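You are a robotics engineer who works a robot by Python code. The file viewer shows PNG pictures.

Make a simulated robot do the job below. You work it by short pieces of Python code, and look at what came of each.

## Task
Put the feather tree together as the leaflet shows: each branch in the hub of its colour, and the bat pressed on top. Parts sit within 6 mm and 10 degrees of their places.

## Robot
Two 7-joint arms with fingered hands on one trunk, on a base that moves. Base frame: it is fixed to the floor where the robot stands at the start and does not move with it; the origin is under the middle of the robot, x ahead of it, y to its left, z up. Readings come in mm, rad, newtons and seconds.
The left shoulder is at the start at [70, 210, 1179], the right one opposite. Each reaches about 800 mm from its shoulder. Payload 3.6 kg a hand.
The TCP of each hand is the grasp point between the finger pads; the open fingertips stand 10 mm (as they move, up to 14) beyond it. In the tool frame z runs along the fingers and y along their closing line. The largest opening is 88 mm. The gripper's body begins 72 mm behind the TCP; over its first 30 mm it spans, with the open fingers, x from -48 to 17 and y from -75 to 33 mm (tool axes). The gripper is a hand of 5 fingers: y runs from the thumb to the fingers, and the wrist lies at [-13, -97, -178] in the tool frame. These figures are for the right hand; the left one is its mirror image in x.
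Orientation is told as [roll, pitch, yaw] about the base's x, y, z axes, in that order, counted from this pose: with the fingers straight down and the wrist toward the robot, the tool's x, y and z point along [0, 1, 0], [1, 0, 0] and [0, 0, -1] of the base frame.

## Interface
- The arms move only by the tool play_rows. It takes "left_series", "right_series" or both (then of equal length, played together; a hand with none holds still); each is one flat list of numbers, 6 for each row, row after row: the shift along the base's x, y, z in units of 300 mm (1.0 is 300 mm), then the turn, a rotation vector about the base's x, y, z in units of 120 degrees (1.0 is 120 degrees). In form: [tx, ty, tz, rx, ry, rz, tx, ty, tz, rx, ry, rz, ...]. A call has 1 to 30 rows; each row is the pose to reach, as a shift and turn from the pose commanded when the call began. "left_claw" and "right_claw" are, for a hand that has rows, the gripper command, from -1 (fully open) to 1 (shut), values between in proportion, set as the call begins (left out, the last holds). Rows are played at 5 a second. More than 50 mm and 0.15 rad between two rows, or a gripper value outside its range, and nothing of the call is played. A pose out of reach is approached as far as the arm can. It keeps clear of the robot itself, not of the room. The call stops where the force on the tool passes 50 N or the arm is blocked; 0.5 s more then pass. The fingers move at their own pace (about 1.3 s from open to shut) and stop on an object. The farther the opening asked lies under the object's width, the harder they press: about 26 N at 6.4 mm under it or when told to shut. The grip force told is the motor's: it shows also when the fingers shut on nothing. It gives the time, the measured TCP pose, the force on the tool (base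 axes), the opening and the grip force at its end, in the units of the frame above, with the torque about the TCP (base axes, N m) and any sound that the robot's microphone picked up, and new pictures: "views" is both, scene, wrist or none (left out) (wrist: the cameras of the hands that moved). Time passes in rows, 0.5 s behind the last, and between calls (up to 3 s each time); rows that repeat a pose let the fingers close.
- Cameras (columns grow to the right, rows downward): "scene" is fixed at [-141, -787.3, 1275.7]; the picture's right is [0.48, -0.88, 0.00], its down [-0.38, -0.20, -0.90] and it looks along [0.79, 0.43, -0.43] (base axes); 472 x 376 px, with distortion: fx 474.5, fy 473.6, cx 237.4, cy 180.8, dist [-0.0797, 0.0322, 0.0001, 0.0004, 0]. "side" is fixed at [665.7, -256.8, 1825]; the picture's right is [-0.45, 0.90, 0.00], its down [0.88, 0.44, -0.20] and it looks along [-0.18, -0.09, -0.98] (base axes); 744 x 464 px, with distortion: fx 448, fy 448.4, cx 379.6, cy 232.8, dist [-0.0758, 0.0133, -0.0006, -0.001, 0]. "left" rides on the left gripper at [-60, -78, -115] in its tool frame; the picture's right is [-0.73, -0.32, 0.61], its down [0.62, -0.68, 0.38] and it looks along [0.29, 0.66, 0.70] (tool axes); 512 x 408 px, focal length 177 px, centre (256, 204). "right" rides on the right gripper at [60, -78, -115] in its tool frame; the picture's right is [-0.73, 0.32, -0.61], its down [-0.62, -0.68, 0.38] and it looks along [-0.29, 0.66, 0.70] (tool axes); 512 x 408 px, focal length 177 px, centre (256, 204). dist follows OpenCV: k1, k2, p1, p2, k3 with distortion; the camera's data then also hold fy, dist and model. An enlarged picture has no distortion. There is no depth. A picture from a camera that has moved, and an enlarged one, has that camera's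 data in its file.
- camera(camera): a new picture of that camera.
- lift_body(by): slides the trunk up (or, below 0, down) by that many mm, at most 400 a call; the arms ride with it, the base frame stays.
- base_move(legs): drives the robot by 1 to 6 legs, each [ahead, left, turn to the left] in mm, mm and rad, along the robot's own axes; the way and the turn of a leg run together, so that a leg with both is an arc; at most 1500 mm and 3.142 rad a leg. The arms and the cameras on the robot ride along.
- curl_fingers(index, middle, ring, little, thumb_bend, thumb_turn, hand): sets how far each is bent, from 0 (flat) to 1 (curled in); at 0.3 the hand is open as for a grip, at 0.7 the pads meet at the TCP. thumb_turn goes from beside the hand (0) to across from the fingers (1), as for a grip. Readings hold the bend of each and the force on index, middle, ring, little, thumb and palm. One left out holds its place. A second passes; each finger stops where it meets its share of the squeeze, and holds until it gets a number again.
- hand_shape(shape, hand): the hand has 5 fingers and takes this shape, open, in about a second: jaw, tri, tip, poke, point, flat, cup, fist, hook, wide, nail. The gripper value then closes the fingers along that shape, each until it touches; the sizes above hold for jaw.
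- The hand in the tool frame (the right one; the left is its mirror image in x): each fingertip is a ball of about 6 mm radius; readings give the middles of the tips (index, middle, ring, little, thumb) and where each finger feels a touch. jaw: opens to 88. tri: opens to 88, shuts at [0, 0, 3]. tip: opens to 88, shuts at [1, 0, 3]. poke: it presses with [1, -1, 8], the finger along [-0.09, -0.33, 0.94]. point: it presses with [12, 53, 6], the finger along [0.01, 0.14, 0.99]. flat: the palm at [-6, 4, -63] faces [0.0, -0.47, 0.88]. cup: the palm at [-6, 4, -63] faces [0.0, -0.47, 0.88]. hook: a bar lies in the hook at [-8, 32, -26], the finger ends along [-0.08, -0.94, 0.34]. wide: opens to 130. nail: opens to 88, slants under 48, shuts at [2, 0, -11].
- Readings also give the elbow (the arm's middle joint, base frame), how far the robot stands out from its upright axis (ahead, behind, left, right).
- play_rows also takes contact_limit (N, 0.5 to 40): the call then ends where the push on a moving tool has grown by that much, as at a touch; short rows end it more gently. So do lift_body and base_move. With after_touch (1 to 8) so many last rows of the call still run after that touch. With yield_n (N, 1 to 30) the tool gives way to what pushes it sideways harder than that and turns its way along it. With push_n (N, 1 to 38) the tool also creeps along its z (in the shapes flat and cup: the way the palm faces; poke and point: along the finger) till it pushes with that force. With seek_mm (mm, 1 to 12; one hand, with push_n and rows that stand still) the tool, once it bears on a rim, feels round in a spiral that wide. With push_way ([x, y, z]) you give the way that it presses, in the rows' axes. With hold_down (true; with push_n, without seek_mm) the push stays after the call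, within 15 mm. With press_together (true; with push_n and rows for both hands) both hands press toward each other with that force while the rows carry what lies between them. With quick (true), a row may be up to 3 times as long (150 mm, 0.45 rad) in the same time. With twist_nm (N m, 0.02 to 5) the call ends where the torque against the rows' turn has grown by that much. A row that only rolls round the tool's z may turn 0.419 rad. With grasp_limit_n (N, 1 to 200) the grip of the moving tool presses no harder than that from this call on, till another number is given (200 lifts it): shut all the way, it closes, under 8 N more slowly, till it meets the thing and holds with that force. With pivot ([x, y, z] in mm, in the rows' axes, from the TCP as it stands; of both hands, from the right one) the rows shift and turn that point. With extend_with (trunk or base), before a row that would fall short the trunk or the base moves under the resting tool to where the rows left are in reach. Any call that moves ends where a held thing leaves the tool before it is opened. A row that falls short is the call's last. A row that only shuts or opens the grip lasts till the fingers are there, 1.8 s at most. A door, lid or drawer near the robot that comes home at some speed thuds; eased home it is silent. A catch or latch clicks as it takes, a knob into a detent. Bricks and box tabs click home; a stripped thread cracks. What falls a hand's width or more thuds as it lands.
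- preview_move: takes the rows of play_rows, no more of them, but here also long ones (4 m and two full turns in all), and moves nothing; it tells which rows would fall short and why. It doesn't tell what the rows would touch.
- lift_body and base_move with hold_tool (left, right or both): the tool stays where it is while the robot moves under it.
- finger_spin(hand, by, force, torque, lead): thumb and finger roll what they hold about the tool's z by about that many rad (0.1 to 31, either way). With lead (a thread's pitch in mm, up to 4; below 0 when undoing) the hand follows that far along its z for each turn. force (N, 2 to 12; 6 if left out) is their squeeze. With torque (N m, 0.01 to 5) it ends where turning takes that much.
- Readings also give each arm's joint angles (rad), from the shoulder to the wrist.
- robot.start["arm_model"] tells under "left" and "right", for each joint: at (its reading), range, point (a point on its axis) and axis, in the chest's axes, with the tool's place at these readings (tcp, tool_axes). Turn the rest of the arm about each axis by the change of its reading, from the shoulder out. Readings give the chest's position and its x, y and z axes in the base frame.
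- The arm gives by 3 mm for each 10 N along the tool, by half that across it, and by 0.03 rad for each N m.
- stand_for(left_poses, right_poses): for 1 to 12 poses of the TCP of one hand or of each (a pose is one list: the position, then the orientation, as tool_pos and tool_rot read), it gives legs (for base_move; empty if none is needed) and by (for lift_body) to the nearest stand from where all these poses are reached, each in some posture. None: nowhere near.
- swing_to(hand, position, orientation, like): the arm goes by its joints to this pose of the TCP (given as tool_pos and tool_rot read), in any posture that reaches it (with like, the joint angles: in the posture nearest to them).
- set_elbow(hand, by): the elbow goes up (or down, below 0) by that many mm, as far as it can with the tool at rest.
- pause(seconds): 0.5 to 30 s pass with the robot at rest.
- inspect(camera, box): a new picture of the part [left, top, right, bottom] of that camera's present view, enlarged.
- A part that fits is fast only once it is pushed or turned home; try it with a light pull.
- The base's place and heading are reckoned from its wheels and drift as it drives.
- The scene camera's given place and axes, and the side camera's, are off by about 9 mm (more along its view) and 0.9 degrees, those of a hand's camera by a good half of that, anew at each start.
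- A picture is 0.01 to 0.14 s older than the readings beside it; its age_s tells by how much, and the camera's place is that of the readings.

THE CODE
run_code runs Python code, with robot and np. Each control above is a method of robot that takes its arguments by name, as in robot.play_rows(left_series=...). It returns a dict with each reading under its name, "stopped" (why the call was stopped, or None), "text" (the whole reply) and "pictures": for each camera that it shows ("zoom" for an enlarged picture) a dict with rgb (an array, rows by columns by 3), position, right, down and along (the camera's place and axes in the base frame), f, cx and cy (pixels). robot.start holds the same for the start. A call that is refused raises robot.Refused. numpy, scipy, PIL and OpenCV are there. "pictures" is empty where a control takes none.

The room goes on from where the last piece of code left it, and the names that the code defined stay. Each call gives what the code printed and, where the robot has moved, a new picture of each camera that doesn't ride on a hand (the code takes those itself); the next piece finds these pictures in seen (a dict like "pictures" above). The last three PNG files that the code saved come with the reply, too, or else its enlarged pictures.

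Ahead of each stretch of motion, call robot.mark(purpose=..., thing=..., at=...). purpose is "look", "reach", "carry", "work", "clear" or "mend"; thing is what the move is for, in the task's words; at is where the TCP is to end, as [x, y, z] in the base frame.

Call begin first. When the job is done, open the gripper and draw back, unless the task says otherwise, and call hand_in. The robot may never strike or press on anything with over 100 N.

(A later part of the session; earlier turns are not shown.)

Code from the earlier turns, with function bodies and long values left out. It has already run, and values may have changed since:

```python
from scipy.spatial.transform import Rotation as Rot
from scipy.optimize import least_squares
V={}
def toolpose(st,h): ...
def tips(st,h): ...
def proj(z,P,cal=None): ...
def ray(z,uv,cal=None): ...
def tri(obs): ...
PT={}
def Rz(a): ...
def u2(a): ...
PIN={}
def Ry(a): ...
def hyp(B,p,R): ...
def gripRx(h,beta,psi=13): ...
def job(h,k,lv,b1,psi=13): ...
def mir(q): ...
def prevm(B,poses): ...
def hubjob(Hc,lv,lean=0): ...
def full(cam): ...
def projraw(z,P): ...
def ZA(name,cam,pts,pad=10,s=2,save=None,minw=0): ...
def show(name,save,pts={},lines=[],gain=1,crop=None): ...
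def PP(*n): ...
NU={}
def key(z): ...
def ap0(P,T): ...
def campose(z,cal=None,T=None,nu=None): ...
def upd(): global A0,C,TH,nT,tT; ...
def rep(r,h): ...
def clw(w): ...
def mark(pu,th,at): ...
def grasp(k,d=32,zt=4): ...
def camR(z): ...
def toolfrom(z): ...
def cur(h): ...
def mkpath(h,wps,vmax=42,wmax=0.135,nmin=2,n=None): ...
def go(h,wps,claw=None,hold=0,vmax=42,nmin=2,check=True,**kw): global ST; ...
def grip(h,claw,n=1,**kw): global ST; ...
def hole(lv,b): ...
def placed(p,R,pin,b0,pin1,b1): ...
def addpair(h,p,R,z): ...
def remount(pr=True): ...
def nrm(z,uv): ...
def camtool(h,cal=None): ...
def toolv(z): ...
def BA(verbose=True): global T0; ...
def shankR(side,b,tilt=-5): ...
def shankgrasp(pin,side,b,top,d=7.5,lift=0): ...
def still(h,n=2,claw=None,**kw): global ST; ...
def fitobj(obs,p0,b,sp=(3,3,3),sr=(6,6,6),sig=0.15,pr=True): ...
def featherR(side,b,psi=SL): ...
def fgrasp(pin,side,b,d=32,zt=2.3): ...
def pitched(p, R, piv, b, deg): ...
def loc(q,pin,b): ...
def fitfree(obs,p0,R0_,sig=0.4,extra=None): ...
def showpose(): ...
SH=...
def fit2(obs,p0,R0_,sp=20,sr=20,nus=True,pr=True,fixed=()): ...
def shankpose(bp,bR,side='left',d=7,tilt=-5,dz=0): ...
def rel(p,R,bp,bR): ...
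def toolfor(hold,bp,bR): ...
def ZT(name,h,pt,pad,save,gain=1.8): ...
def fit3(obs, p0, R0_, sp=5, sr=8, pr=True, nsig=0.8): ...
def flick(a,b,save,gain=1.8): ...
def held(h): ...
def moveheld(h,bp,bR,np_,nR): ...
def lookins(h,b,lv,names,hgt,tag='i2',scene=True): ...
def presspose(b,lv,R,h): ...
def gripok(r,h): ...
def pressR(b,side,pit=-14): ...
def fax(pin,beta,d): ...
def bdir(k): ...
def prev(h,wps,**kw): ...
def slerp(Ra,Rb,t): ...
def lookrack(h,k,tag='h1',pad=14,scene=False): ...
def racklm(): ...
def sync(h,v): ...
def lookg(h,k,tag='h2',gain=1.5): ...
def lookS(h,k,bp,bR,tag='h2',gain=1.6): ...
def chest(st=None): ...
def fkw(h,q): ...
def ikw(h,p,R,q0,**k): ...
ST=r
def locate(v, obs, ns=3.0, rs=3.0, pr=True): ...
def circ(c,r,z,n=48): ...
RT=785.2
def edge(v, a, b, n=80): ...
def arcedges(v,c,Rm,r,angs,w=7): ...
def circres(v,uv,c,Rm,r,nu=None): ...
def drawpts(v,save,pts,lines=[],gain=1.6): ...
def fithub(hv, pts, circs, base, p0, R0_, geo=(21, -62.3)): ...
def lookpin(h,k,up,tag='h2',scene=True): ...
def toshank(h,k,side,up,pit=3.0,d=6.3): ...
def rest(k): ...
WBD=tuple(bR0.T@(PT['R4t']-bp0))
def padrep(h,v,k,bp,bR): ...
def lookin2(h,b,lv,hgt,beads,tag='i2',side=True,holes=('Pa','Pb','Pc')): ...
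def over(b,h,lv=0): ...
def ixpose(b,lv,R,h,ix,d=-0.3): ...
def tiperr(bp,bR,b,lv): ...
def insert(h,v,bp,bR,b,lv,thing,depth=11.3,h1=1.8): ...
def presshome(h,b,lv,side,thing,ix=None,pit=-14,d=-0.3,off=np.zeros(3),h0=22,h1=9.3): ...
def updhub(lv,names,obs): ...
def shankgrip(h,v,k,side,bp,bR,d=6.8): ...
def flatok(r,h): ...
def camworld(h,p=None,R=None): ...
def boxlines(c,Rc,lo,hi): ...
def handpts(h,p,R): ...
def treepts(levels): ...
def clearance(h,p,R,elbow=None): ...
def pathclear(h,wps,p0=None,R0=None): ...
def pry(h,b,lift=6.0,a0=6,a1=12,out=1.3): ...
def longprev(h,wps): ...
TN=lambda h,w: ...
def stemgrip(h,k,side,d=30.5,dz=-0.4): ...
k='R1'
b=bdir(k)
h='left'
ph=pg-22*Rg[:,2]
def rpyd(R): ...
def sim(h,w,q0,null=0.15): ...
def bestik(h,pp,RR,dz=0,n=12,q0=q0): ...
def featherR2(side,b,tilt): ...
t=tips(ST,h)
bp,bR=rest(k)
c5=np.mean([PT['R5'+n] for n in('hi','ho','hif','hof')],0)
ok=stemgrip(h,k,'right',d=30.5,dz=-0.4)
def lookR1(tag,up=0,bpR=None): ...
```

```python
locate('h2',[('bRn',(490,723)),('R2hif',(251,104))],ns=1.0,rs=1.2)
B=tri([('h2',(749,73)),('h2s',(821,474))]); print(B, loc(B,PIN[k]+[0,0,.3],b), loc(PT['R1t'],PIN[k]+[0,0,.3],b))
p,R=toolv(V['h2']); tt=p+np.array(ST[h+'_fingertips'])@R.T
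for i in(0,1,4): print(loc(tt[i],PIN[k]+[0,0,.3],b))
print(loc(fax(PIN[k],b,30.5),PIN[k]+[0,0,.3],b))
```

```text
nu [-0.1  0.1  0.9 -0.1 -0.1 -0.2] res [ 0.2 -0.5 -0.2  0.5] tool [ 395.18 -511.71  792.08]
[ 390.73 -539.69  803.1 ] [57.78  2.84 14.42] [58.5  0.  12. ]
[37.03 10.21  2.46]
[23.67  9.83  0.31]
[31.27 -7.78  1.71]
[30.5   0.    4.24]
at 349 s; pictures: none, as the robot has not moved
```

```python
sync(h,'h2'); p,R=cur(h); pr0=np.array(ST[h+'_tool_pos'])
mark('reach','white branch',p+[0,0,2.3])
r=go(h,[(p+[0,0,2.2]-0.3*u2(b),R,2)],nmin=2,claw=clw(14)); print('moved',np.array(r[h+'_tool_pos'])-pr0)
mark('work','white branch',p+[0,0,9])
r=still(h,2,claw=1,grasp_limit_n=12); ok=gripok(r,h); print(ok)
```

```text
left t 350.2 pos [ 395.9 -509.8  796.2] rot [-12.8  -3.9 -14.7] F [-0.2, 0.6, -0.9] Tq [0.01, -0.03, 0.01] w 11.8 g 0.0 ff [0.0, 0.2, 0.1, 0.1, 0.4, 0.1] q [1.206, -0.101, -1.979, 1.677, 0.398, -1.414, 2.18]  
   > left joints allow a turn about the tool's z of: [3.491, -0.698]
   rows 2 reading-target [0.6 1.6 1.9] [ 0.05 -0.01  0.2 ]
moved [-0.2  2.   2.8]
left t 351.3 pos [ 396.3 -509.9  795.9] rot [-12.8  -3.9 -14.7] F [1.1, -0.3, -0.5] Tq [0.02, -0.03, 0.03] w 8.2 g 12.2 ff [3.4, 3.7, 0.0, 0.0, 6.8, 0.0] q [1.206, -0.101, -1.979, 1.677, 0.396, -1.414, 2.18]  
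   > left joints allow a turn about the tool's z of: [3.491, -0.698]
   tips [[-7.2, 5.8, 2.7], [7.2, 8.5, 3.1], [20.4, -6.1, -48.3], [29.1, -6.5, -52.3], [-0.2, -11.3, 1.7]] touch [[-7.0, 3.9, 1.1], [7.1, 4.8, 1.1], None, None, [-0.2, -8.4, 0.6]] meanF [0.51, -0.36, 0.1]
touch-tip z [-1.6, -2.0, -1.1]
False
at 351 s; pictures: scene, side
```

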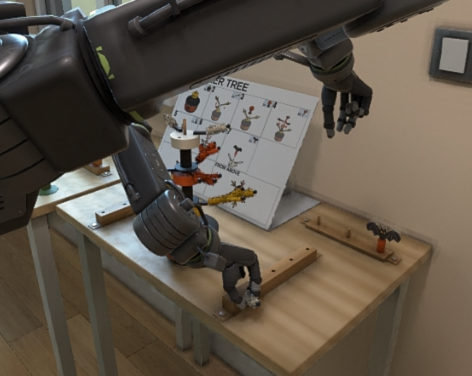

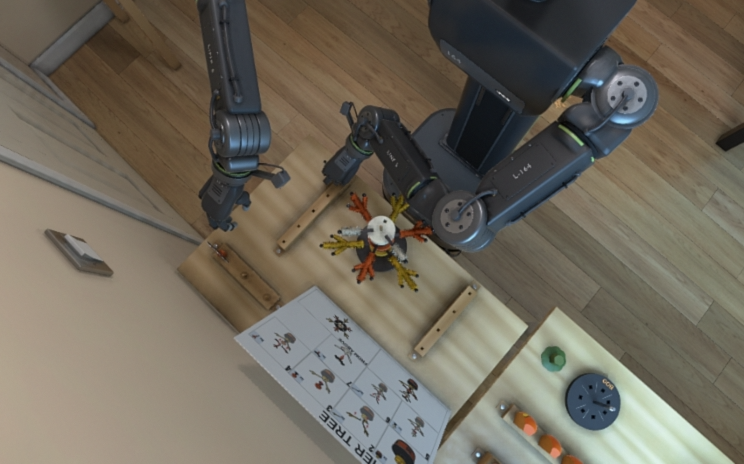

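```python
lookR1('h3')
```

```text
at 351 s; pictures: a.png, b.png
```

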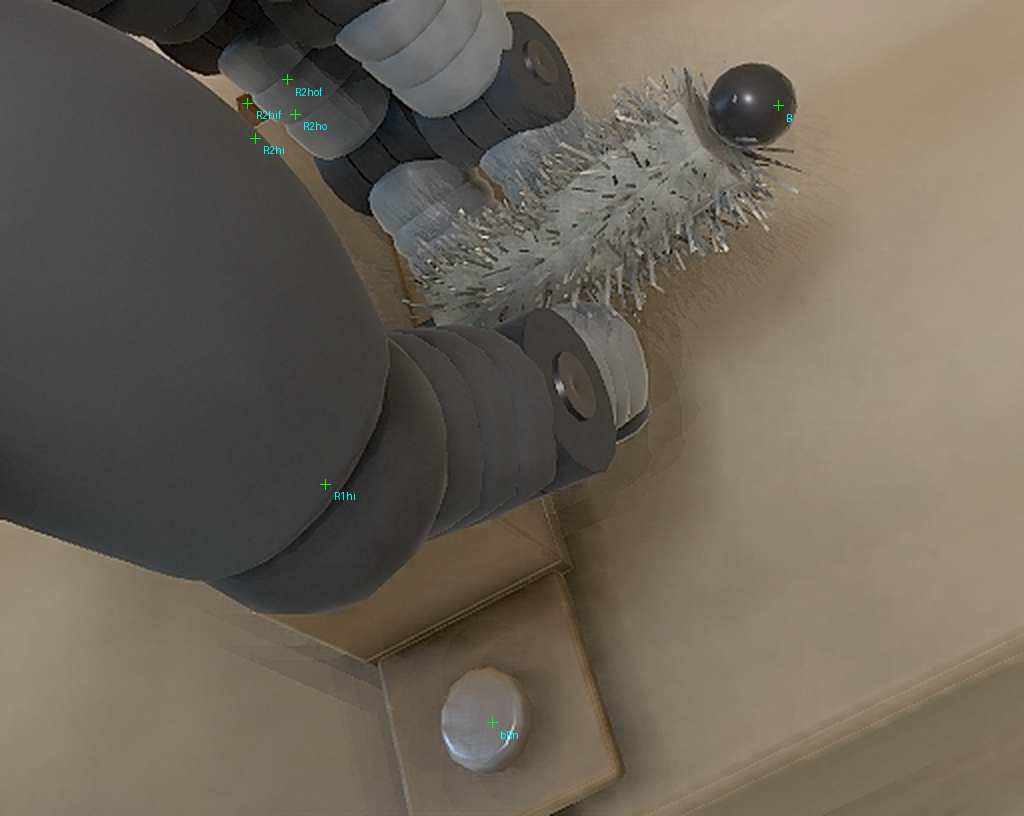

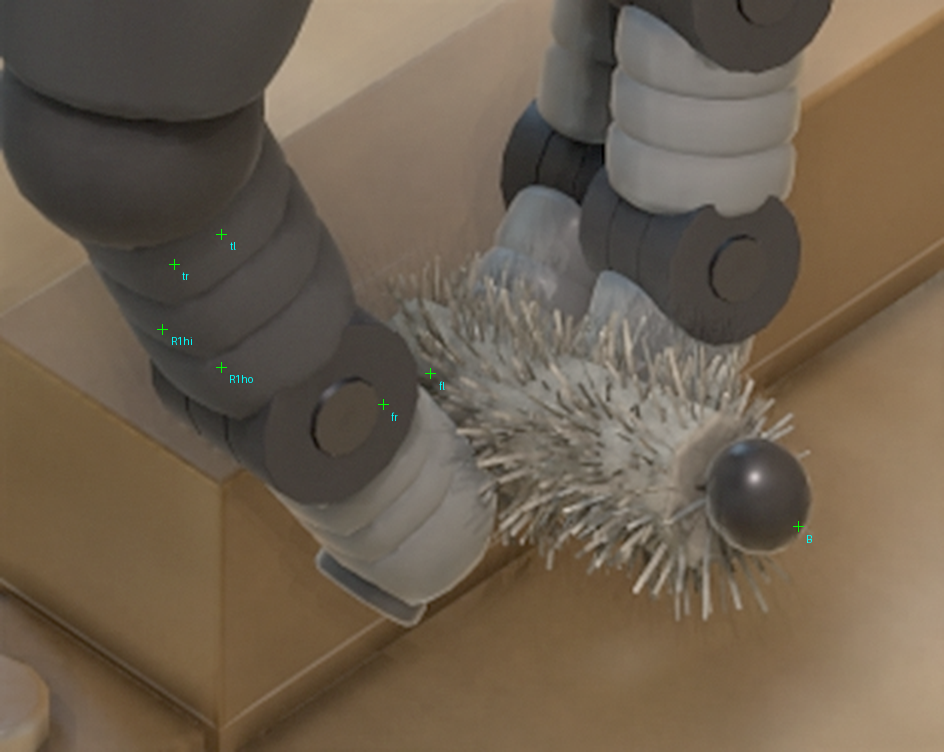

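```python
def beadrep(tag,uvh,uvs,lm):
    locate(tag,lm,ns=1.0,rs=1.2)
    B=tri([(tag,uvh),(tag+'s',uvs)]); o=PIN[k]+[0,0,.3]; print('bead',loc(B,o,b),'miss',[np.round(np.array(proj(V[v],B))-uv,1) for v,uv in((tag,uvh),(tag+'s',uvs))])
    p,R=toolv(V[tag]); tt=p+np.array(ST[h+'_fingertips'])@R.T
    for i,n in((0,'I'),(1,'M'),(4,'T')): print(n,loc(tt[i],o,b))
    print('bead in tool',R.T@(B-p)); return B
B=beadrep('h3',(752,104),(758,495),[('bRn',(478,718)),('R2hif',(236,99))])
```

```text
nu [ 1.4  0.5  0.1 -0.1  0.4 -0.1] res [0.  0.  0.3 0.1] tool [ 395.25 -511.7   794.73]
bead [57.67 -3.35 16.55] miss [array([0.8, 2.4]), array([ 2.2, -2.3])]
I [37.13  5.57  5.4 ]
M [23.12  8.24  2.03]
T [ 30.4  -11.59   3.69]
bead in tool [-29.66  -2.73  -4.27]
at 351 s; pictures: none, as the robot has not moved
```

```python
sync(h,'h3'); mark('work','white branch',cur(h)[0]+[0,0,5])
r=pry(h,b,lift=4.8,out=1.0); gripok(r,h); print(r['left_elbow'],r['left_fingertips'])
lookR1('h4',up=5)
```

```text
left t 353.1 pos [ 395.5 -512.5  800.8] rot [ -0.9  -4.3 -15.8] F [-0.7, -0.8, -1.1] Tq [-0.02, 0.03, 0.0] w 5.2 g 11.8 ff [4.1, 4.4, 0.1, 0.1, 8.6, 0.0] q [1.415, -0.307, -2.129, 1.569, 0.726, -1.417, 2.194]  
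   > left joints allow a turn about the tool's z of: [2.443, -0.175]
   rows 7 reading-target [0.7 0.7 1.2] [-0.14 -0.27 -0.  ]
touch-tip z [-4.7, -2.3, -3.5]
[424.1, -251.6, 1119.3] [[-8.4, 5.4, 3.0], [7.9, 6.8, 3.1], [21.4, -4.6, -54.5], [30.0, -5.0, -59.1], [-1.6, -8.8, 2.3]]
at 353 s; pictures: scene, side, a.png, b.png
```

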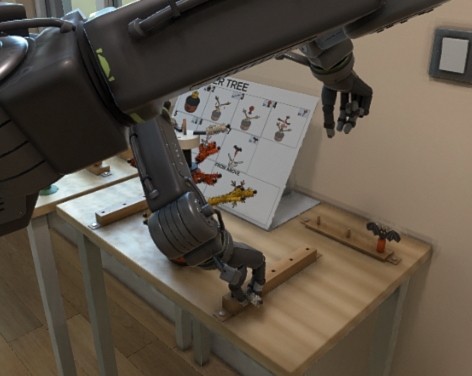

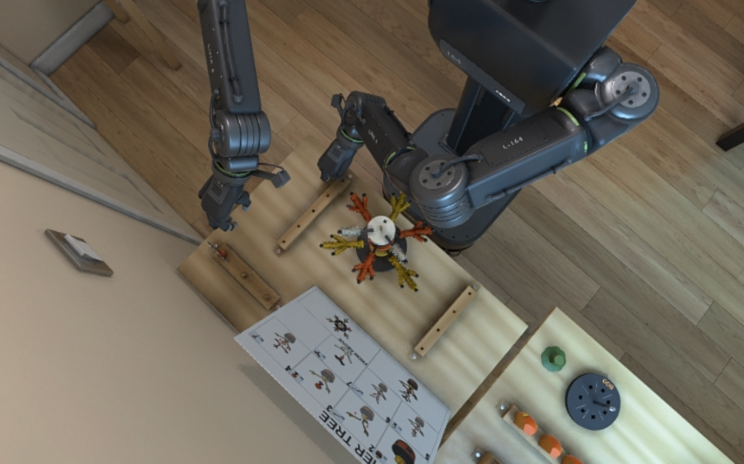

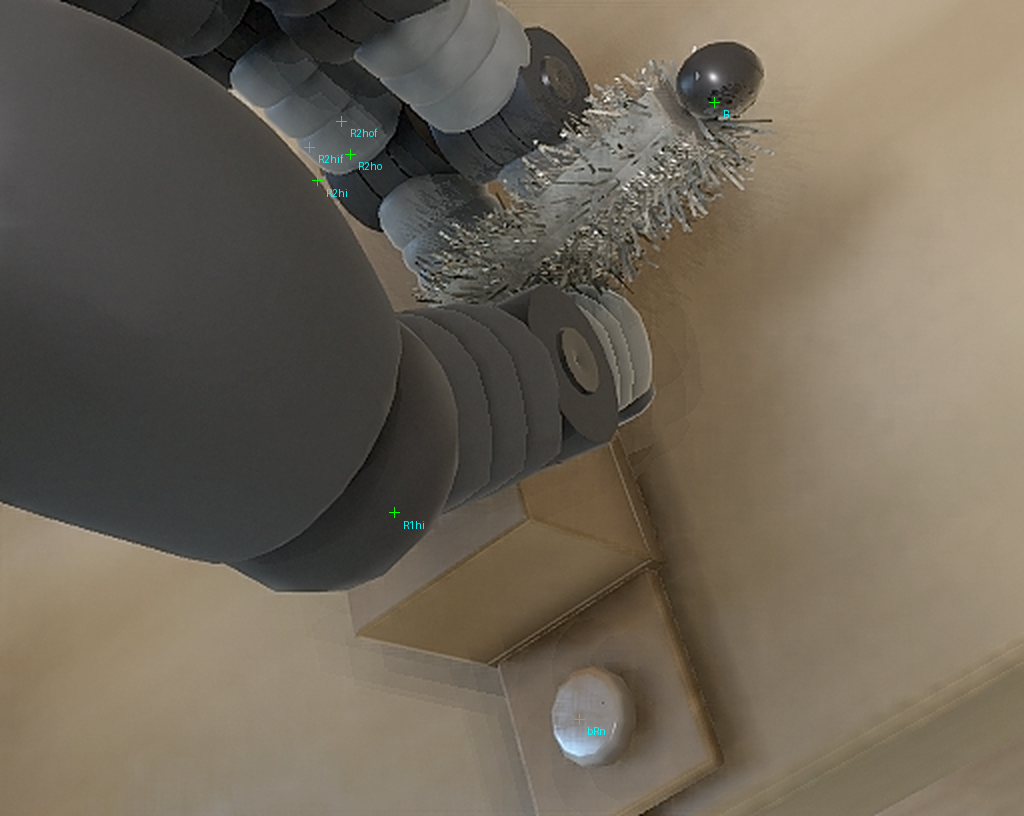

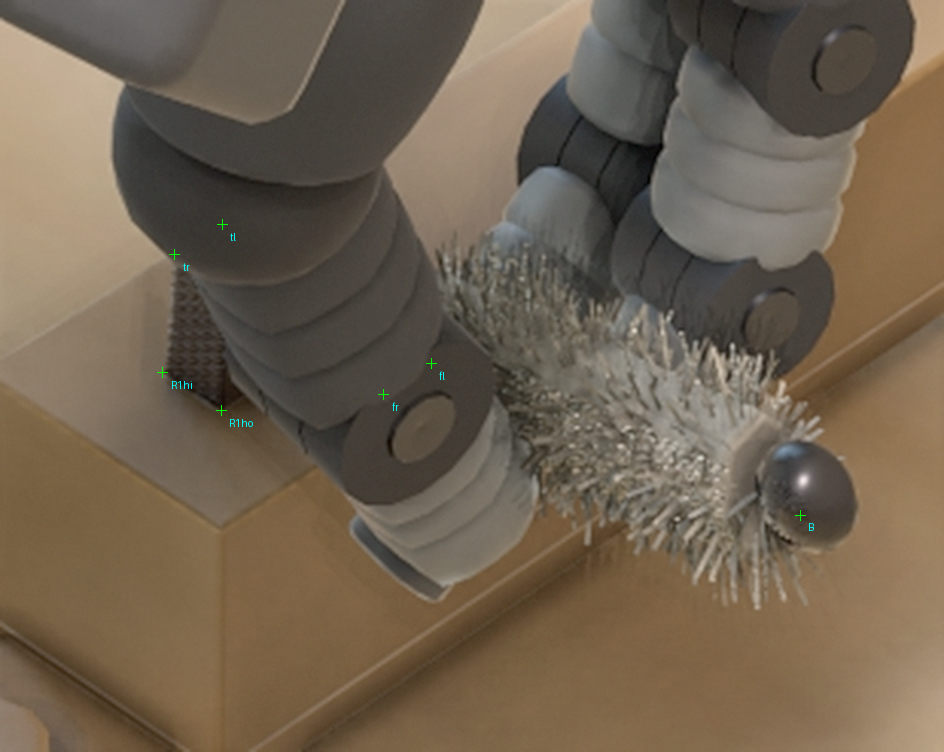

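```python
B=beadrep('h4',(720,80),(807,495),[('bRn',(586,717))])
def fitR1(tag,uvh,uvs,pts=(),edges=(),p0=None,R0_=None,inhole=True,nar=1.0,sr=10,holec=None,zh=None):
    holec=np.r_[PIN['R1'][:2],RT] if holec is None else holec
    def pose(x): return p0+x[:3],R0_@Rot.from_rotvec(x[3:6],degrees=True).as_matrix()
    nv=np.array([1,nar,1])
    def f(x):
        p,R=pose(x); r=[x[:3]/6,x[3:6]/sr]
        for v,m,uv,sg in [(tag,WBD,uvh,0.35),(tag+'s',WBD,uvs,0.35)]+list(pts):
            if uv is None: continue
            P=p+R@(np.array(SH[m] if isinstance(m,str) else m)*nv); c,Rc=campose(V[v],None,None,NU); q=(P-c)@Rc; r.append((q[:2]-nrm(V[v],uv)*q[2])/sg)
        for v,m0,m1,uv,sg in edges:
            c,d=ray(V[v],uv); a=p+R@(np.array(SH[m0])*nv); e=R@((np.array(SH[m1])-SH[m0])*nv); n=np.cross(d,e); r.append([(a-c)@n/np.linalg.norm(n)/sg])
        if inhole:
            tt=(holec[2]-p[2])/R[2,2]; r.append((p+tt*R[:,2]-holec)[:2]/0.45)
        return np.concatenate(r)
    s=least_squares(f,np.zeros(6)); p,R=pose(s.x); sd=np.sqrt(np.diag(np.linalg.inv(s.jac.T@s.jac)))
    print('origin',p,'ypr',Rot.from_matrix(R).as_euler('ZYX',degrees=True),'sd',sd,'\n res',s.fun[6:].round(1)); return p,R
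bp,bR=fitR1('h4',(720,80),(807,495),edges=[('h4s','jr','pr',(166,372),0.3),('h4s','jr','pr',(177,268),0.3)],p0=rest(k)[0]+[0,0,9],R0_=Rz(b)@Ry(5),nar=0.8)
padrep(h,'h4',k,bp,bR)
nar=np.array([1,.8,1]); P=lambda n: bp+bR@(np.array(SH[n])*nar)
show('h4s','b.png',{n:P(n) for n in('tl','tr','jr','jor','fr','fl','pt')}|{'B':bp+bR@WBD},lines=[[P('jr'),P('pr')],[P('jor'),P('por')]],gain=1.7)
show('h4','a.png',{n:P(n) for n in('tl','tr','jr','jor','fr','fl','pt')}|{'B':bp+bR@WBD,'s':bp+bR@[21.5,0,3]},gain=1.5)
```

```text
nu [-0.7  0.2 -0.1 -0.  -0.2  0.1] res [-0.1  0. ] tool [ 394.52 -513.53  800.72]
bead [60.27 -1.21 20.73] miss [array([1.1, 2.1]), array([ 2. , -2.2])]
I [40.02  4.97  9.59]
M [23.73  6.38  9.32]
T [33.23 -9.24  9.14]
bead in tool [-28.83   0.02  -8.23]
origin [ 402.95 -484.17  800.74] ypr [-106.14    5.06    0.66] sd [0.8  0.39 2.04 3.03 1.16 1.44] 
 res [ 0.1  0.6  0.5 -0.4 -0.7 -0.  -0.5  0.9]
raise [ 1.03 -0.53 12.06]
I [39.   5.7  0.9]
M [22.8  7.  -0.8]
T [32.4 -8.5  0. ]
at 353 s; pictures: b.png, a.png
```

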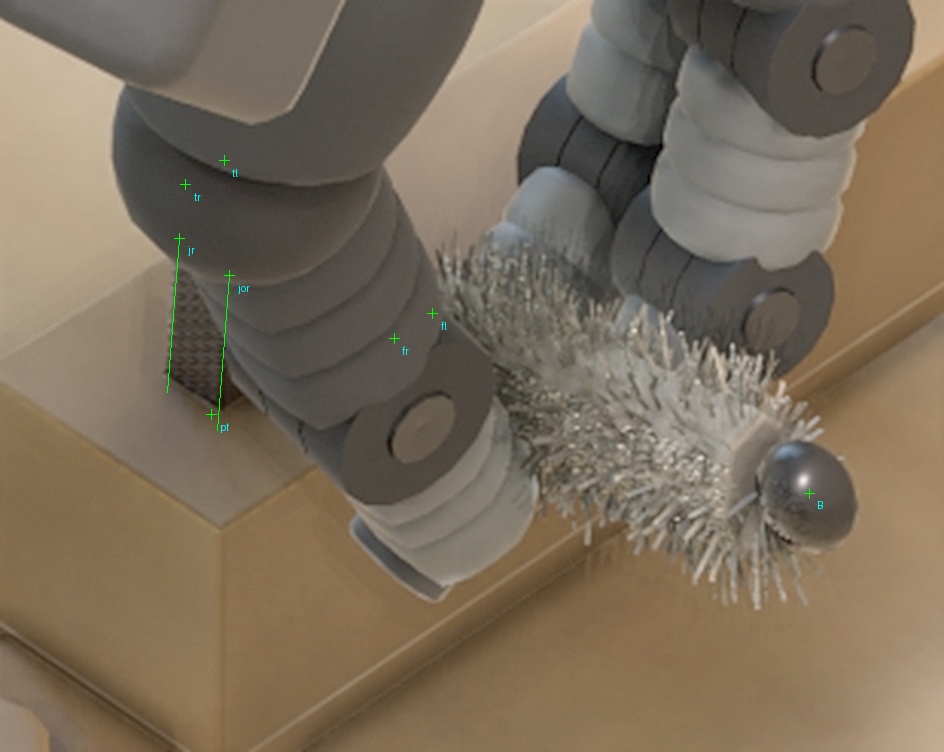

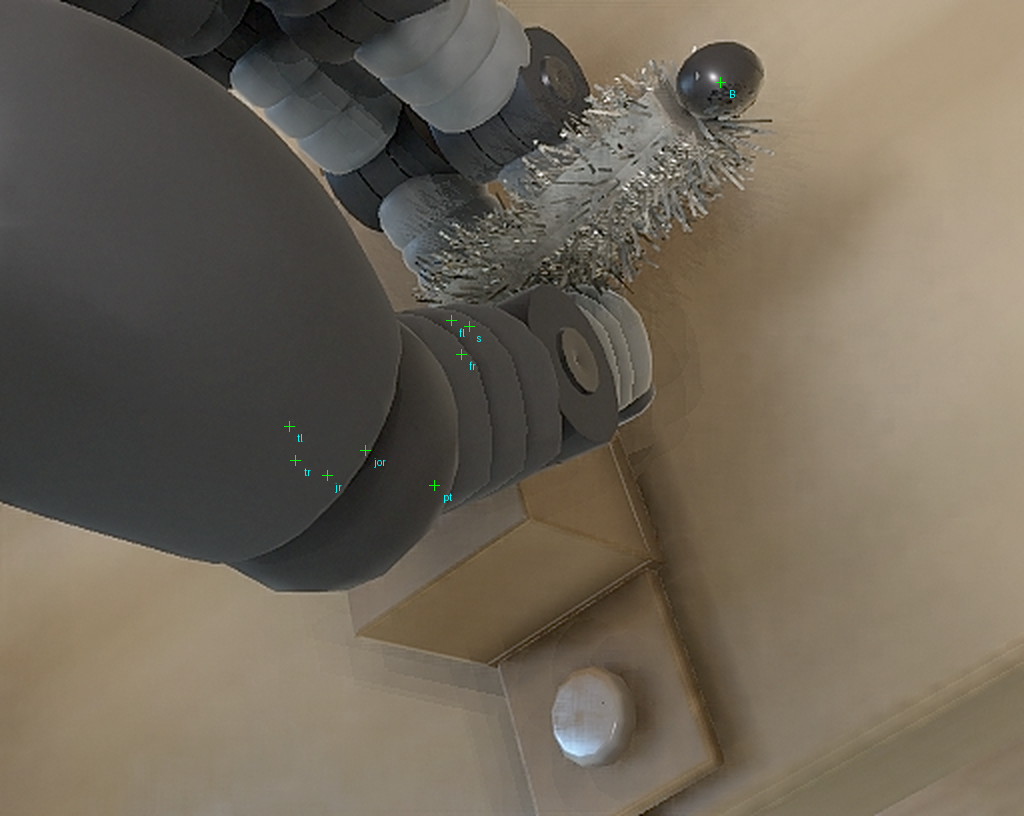

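```python
sync(h,'h4'); p,R=cur(h); piv=p+R@[0,0,2.8]
pa,Ra=pitched(p,R,piv,b,-2.0); pa=pa+[0,0,-1.9]-0.3*u2(b)
mark('work','white branch',pa)
r=go(h,[(pa,Ra,1.0)],contact_limit=5); gripok(r,h)
lookR1('h5',up=8)
```

```text
left t 354.0 pos [ 395.7 -512.9  800.2] rot [ -2.9  -4.2 -15.5] F [-1.3, -2.0, 0.8] Tq [-0.04, -0.01, -0.01] w 5.7 g 12.0 ff [4.3, 4.1, 0.0, 0.0, 8.8, 0.0] q [1.395, -0.279, -2.114, 1.588, 0.684, -1.414, 2.206]  
   > left joints allow a turn about the tool's z of: [2.967, -0.175]
   rows 2 reading-target [1.1 0.3 1.4] [-0.18 -0.2   0.08]
touch-tip z [-4.2, -2.2, -2.0]
at 354 s; pictures: scene, side, a.png, b.png
```

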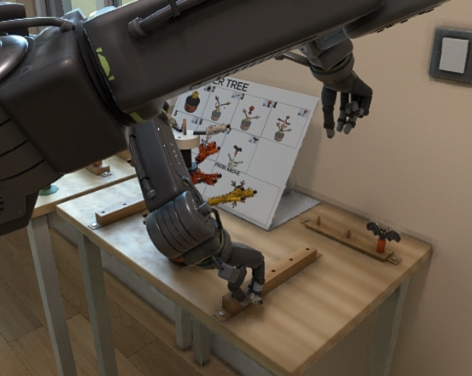

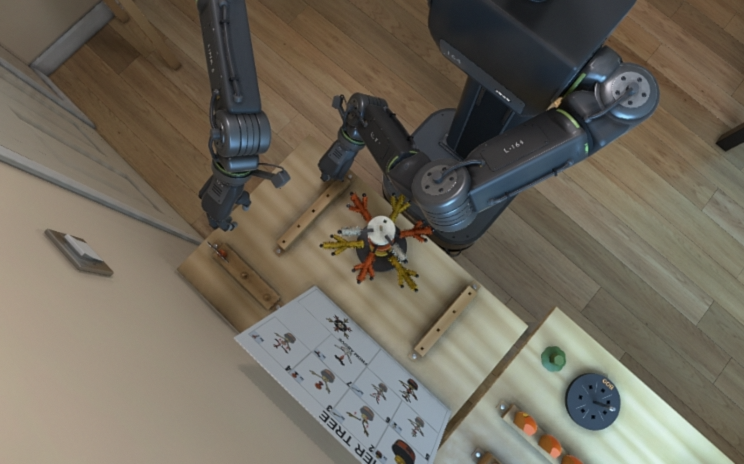

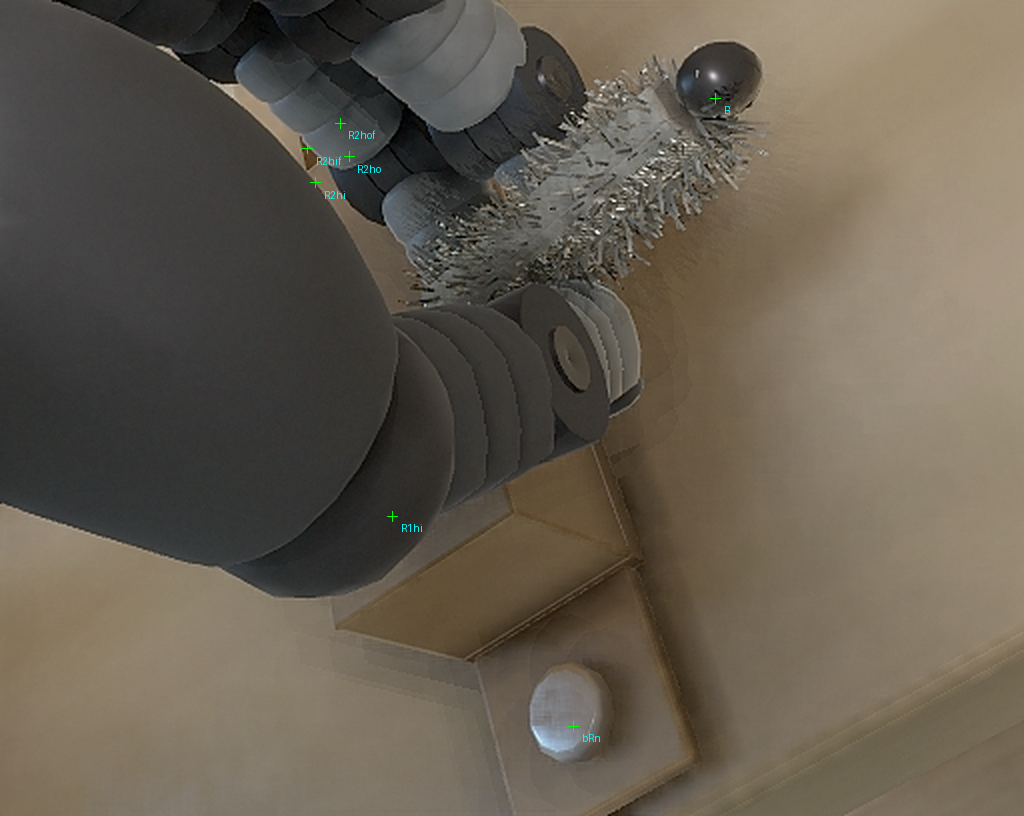

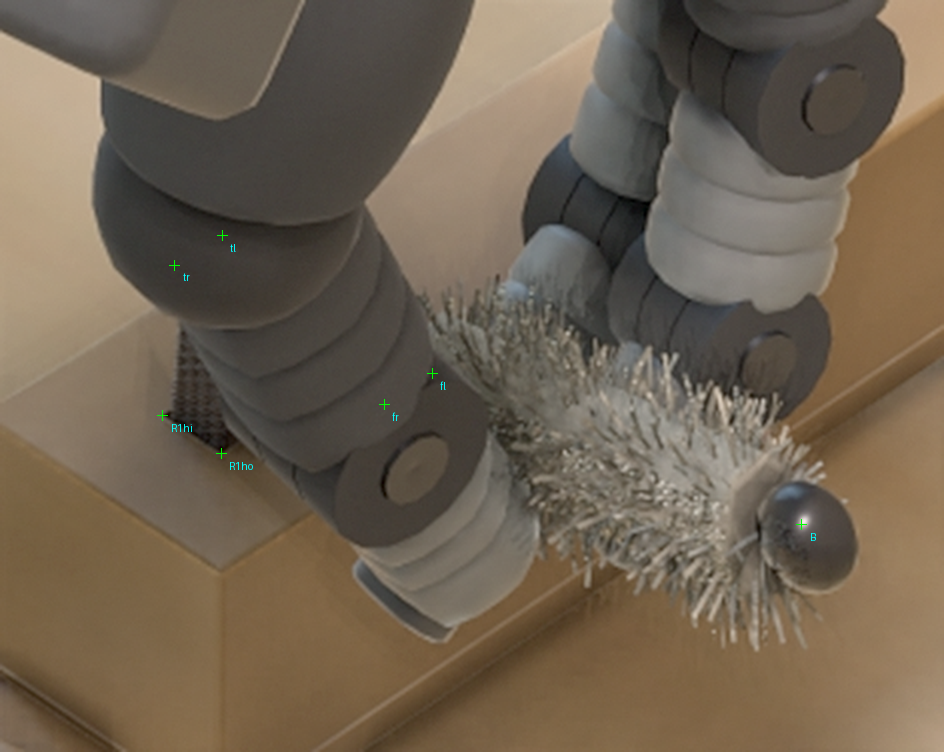

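```python
B=beadrep('h5',(719,80),(808,537),[('bRn',(563,712)),('R2hif',(297,141))])
bp,bR=fitR1('h5',(719,80),(808,537),edges=[('h5s','jr','pr',(171,412),0.3),('h5s','jr','pr',(180,328),0.3)],p0=rest(k)[0]+[0,0,9],R0_=Rz(b)@Ry(5),nar=0.7)
padrep(h,'h5',k,bp,bR)
ZA('h5z','scene',[PT['R1hi'],PT['R1hof'],PT['R1hi']+[0,0,14]],4,2); show('h5z','b.png',{n:PT[n] for n in('R1hi','R1ho')},gain=2.2)
ZA('h5t','side',[PT['R1hi'],PT['R1t'],PT['R2hi']],14,2); show('h5t','c.png',{n:PT[n] for n in('R1hi','R1ho','R1hif','R1hof')},gain=1.5)
```

```text
nu [ 1.3  1.1 -0.6 -0.3  0.7  0.5] res [-0.9  0.7  1.1 -0.5] tool [ 394.68 -513.62  799.54]
bead [60.53 -1.59 21.  ] miss [array([0.1, 0.3]), array([ 0.3, -0.3])]
I [40.14  5.15  8.68]
M [24.77  6.06  7.58]
T [31.95 -8.72  8.59]
bead in tool [-29.37  -0.54  -8.75]
origin [ 402.92 -484.4   801.32] ypr [-106.52    5.35    0.78] sd [0.93 0.4  1.88 3.51 1.08 1.71] 
 res [-0.1  0.2  0.1  0.  -0.5 -0.  -0.4  0.7]
raise [ 1.26 -0.5  12.65]
I [39.   6.1 -0.4]
M [23.8  6.8 -3. ]
T [31.  -7.9 -1.1]
at 354 s; pictures: b.png, c.png
```

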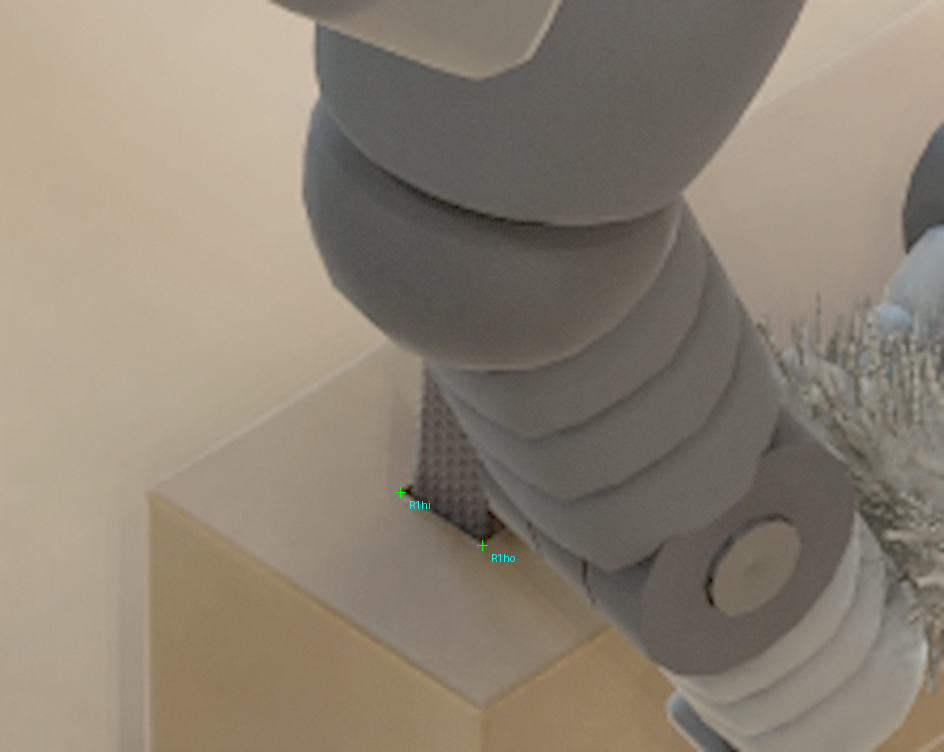

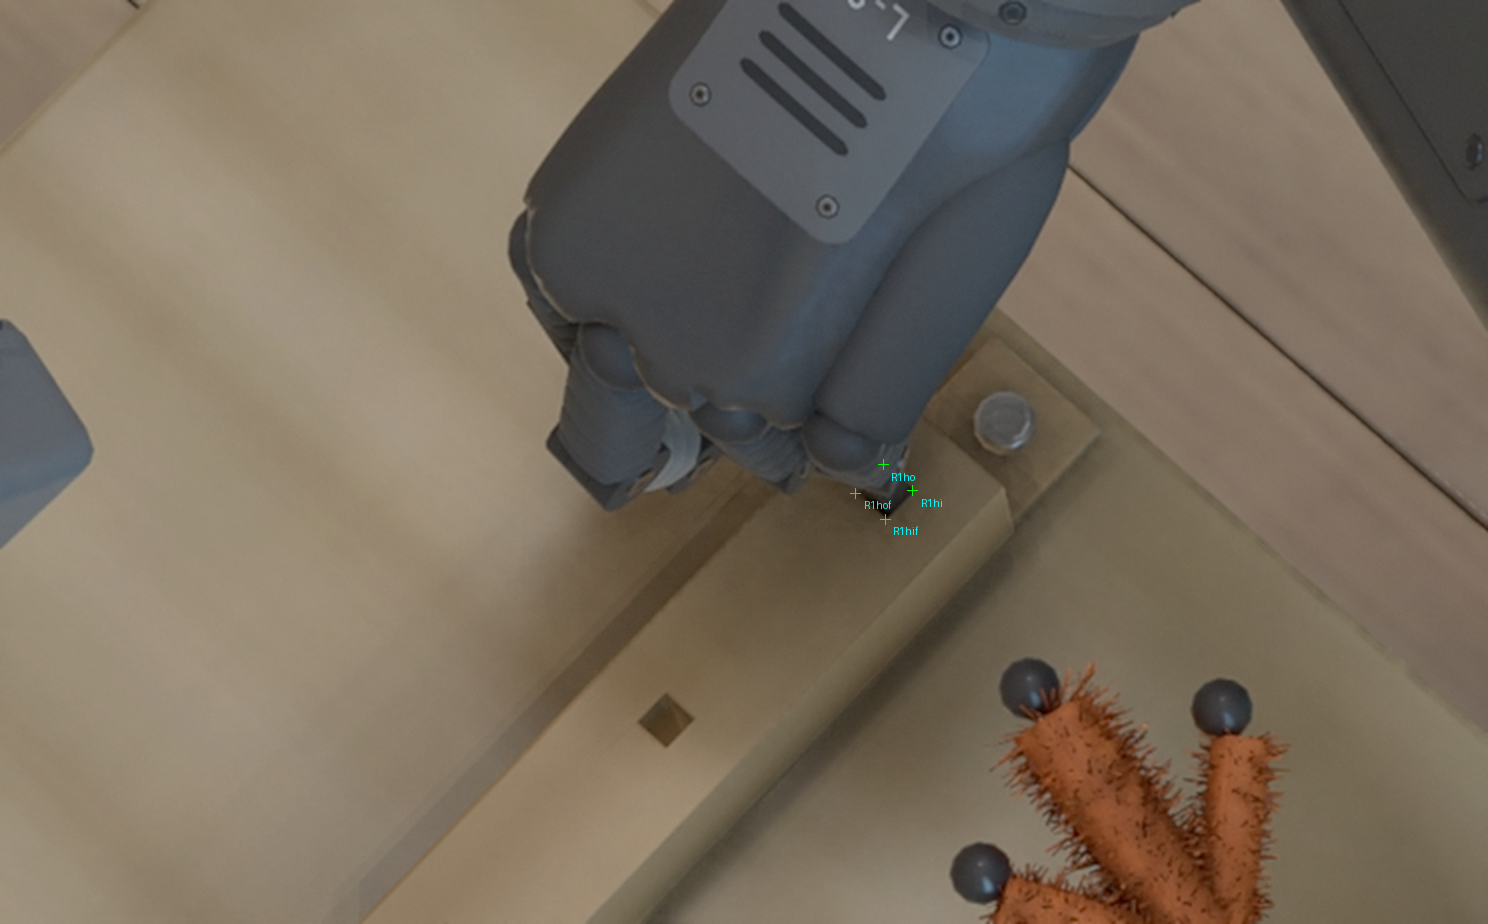

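```python
sync(h,'h5'); p,R=cur(h)
mark('reach','white branch',PIN[k]+[0,0,10]+6*u2(b))
r=go(h,[(p+[0,0,-0.6]+0.2*u2(b),R,1.0)],claw=clw(17),nmin=2); print(r.get('left_touch'))
lookR1('h6',up=8)
```

```text
left t 355.9 pos [ 395.8 -512.5  799.9] rot [ -2.9  -4.2 -15.6] F [-0.1, -0.2, -0.6] Tq [0.01, 0.05, -0.01] w 17.2 g 0.1 ff [0.0, 0.1, 0.0, 0.0, 0.0, 0.1] q [1.393, -0.278, -2.114, 1.59, 0.682, -1.412, 2.206]  
   > left joints allow a turn about the tool's z of: [2.967, -0.175]
   rows 2 reading-target [1.2 1.3 1. ] [-0.18 -0.2  -0.03]
None
at 356 s; pictures: scene, side, a.png, b.png
```

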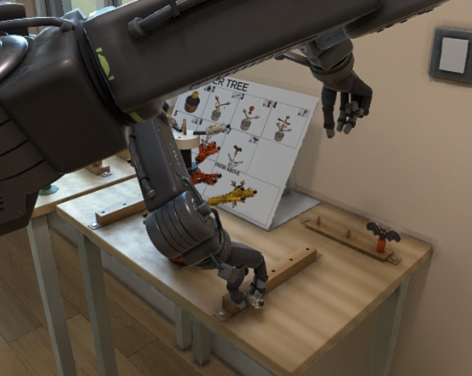

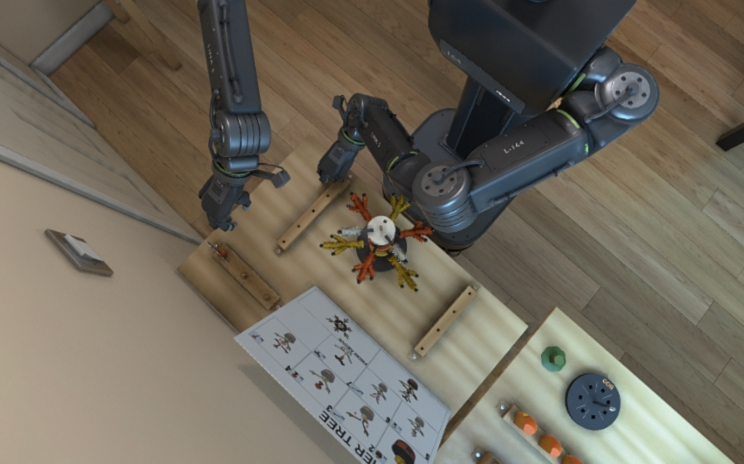

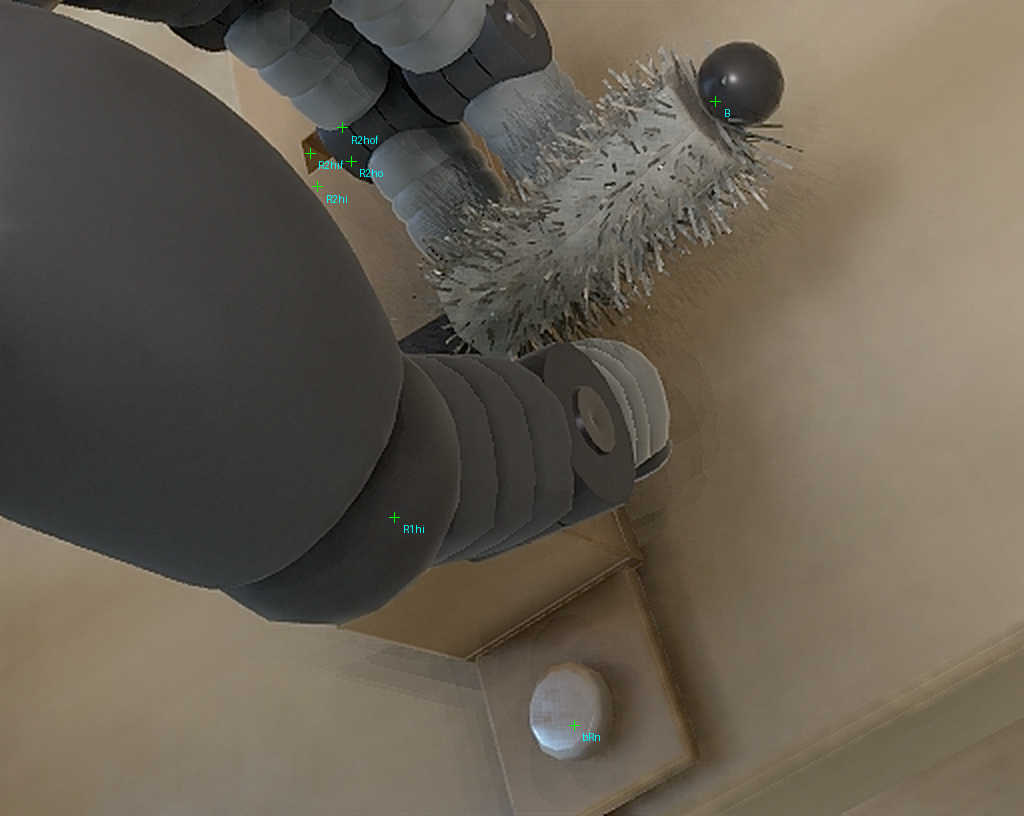

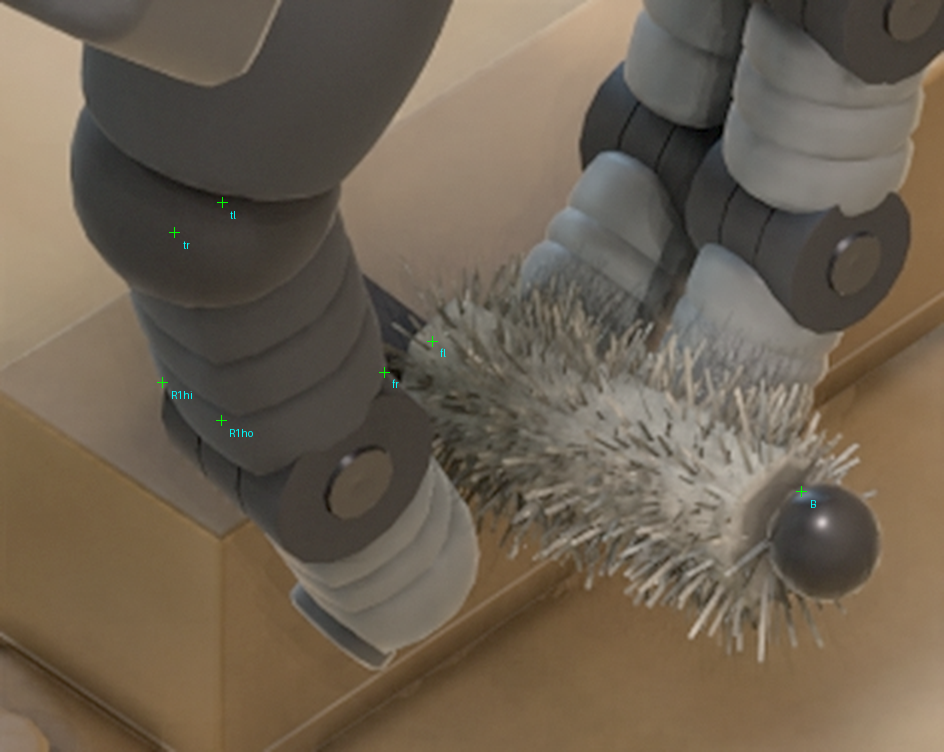

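```python
B=beadrep('h6',(741,83),(825,541),[('bRn',(563,711)),('R2hif',(300,141))])
bp,bR=fitR1('h6',(741,83),(825,541),edges=[('h6s','tl','fl',(366,275),0.35),('h6s','tl','fl',(420,318),0.35),('h6','tl','fl',(400,341),0.35),('h6','tl','fl',(443,313),0.35)],p0=rest(k)[0]+[0,0,11],R0_=Rz(b)@Ry(8))
padrep(h,'h6',k,bp,bR)
P=lambda n: bp+bR@(np.array(SH[n]))
show('h6s','b.png',{n:P(n) for n in('tl','tr','jr','jor','fr','fl','pt')}|{'B':bp+bR@WBD},lines=[[P('tl'),P('fl')],[P('tr'),P('fr')]],gain=1.7)
show('h6','a.png',{n:P(n) for n in('tl','tr','jr','jor','fr','fl','pt')}|{'B':bp+bR@WBD,'s':bp+bR@[21.5,0,3]},lines=[[P('tl'),P('fl')],[P('tr'),P('fr')]],gain=1.5)
```

```text
nu [ 1.3  1.6  0.1 -0.4  0.5  0. ] res [-0.3  0.1  0.5  0.3] tool [ 395.09 -512.77  798.54]
bead [61.14 -0.38 17.29] miss [array([-0.3, -0.6]), array([-0.6,  0.6])]
I [37.88 14.09  8.15]
M [23.4  13.48  7.37]
T [ 30.45 -14.9    5.19]
bead in tool [-30.78   0.31  -5.87]
origin [ 402.96 -484.99  799.9 ] ypr [-105.75    7.22    1.13] sd [1.35 0.33 1.31 5.22 0.9  2.19] 
 res [ 0.  -0.2 -0.2  0.   0.4  0.1 -0.5  0.1  0.   0.1]
raise [ 1.82 -0.29 11.22]
I [36.2 14.4  1.2]
M [21.9 13.7 -1.4]
T [ 29.1 -14.7  -2.1]
at 356 s; pictures: b.png, a.png
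```

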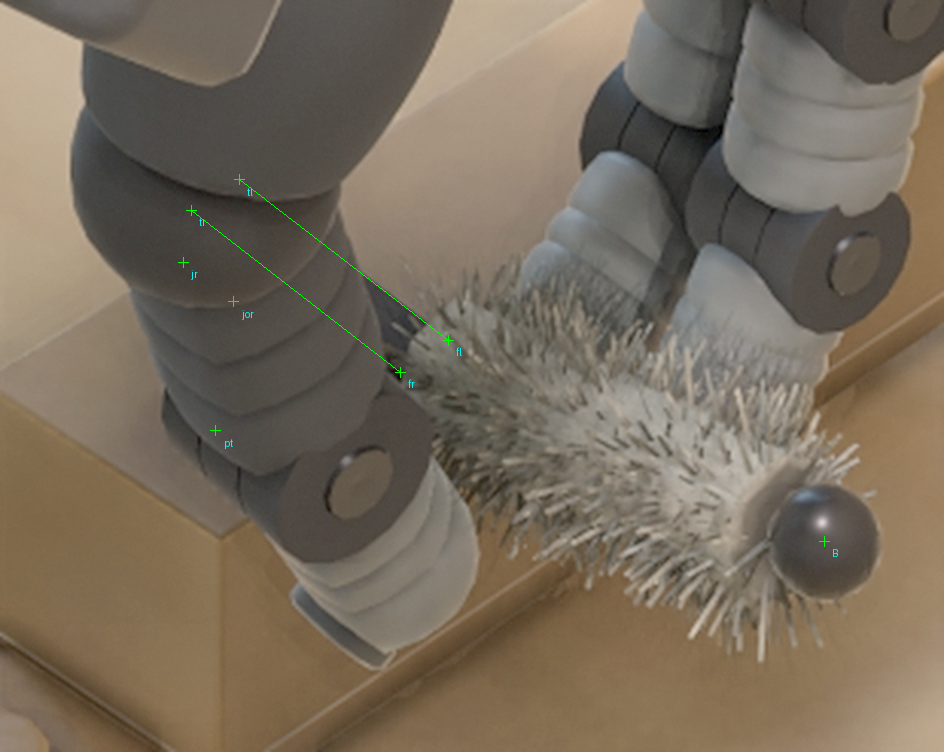

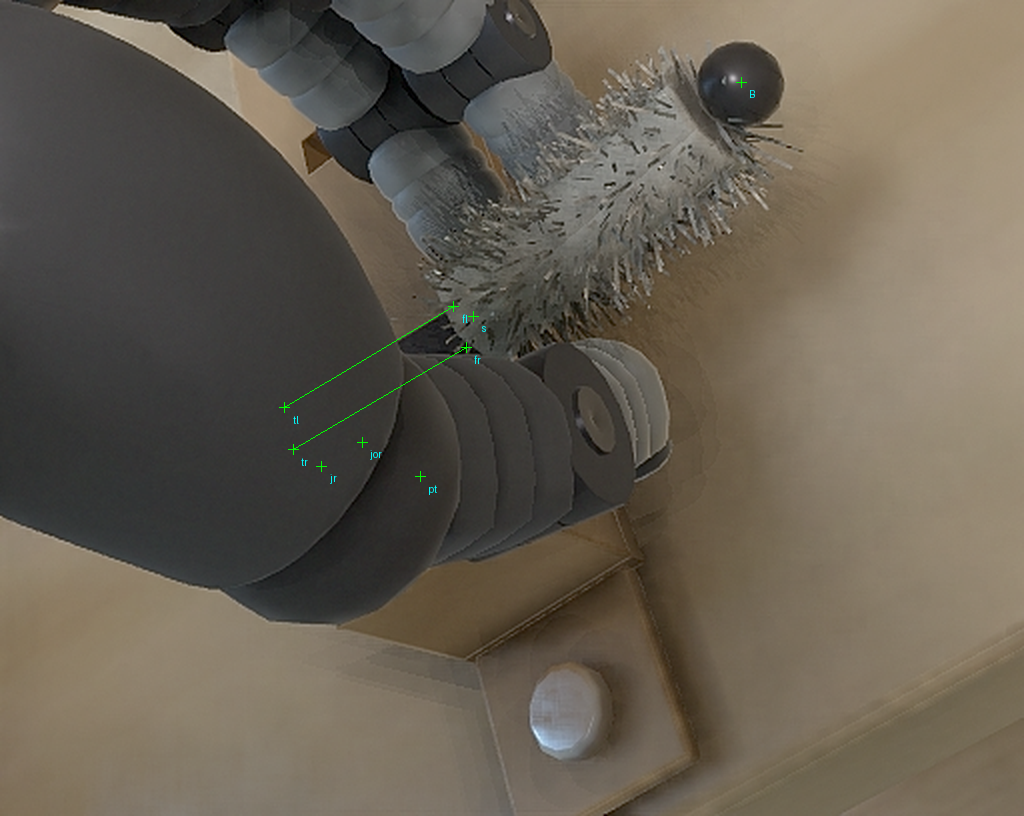

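```python
sync(h,'h6'); p,R=cur(h)
ps,Rs=shankpose(bp+[0,0,0.3],Rz(b)@Ry(5.5),'right',6.3,-3)
print(Rz(b).T@(ps-p),Rot.from_matrix(Rs@R.T).as_rotvec(degrees=True),rpyd(Rs))
mark('reach','white branch',ps)
r=go(h,[(ps,Rs,6)]); print(r['left_elbow'],r['chest position'])
lookR1('h7',bpR=(bp,bR))
```

```text
[-22.4   -0.11   3.14] [ 8.26 -1.3   0.02] [  5.5  -3.  -16.1]
left t 357.5 pos [ 403.  -491.9  802.2] rot [  5.4  -3.3 -15.9] F [0.7, 0.1, 0.4] Tq [-0.01, 0.02, 0.02] w 17.2 g 0.0 ff [0.0, 0.1, 0.0, 0.0, 0.0, 0.0] q [1.48, -0.332, -2.18, 1.574, 0.85, -1.421, 2.159]  
   > left joints allow a turn about the tool's z of: [1.571, 0.0]
   rows 6 reading-target [ 1.9 -0.7  0.5] [-0.15 -0.31  0.23]
[424.6, -253.4, 1137.4] [65.8, -249.0, 1179.2]
at 357 s; pictures: scene, side, a.png, b.png
```

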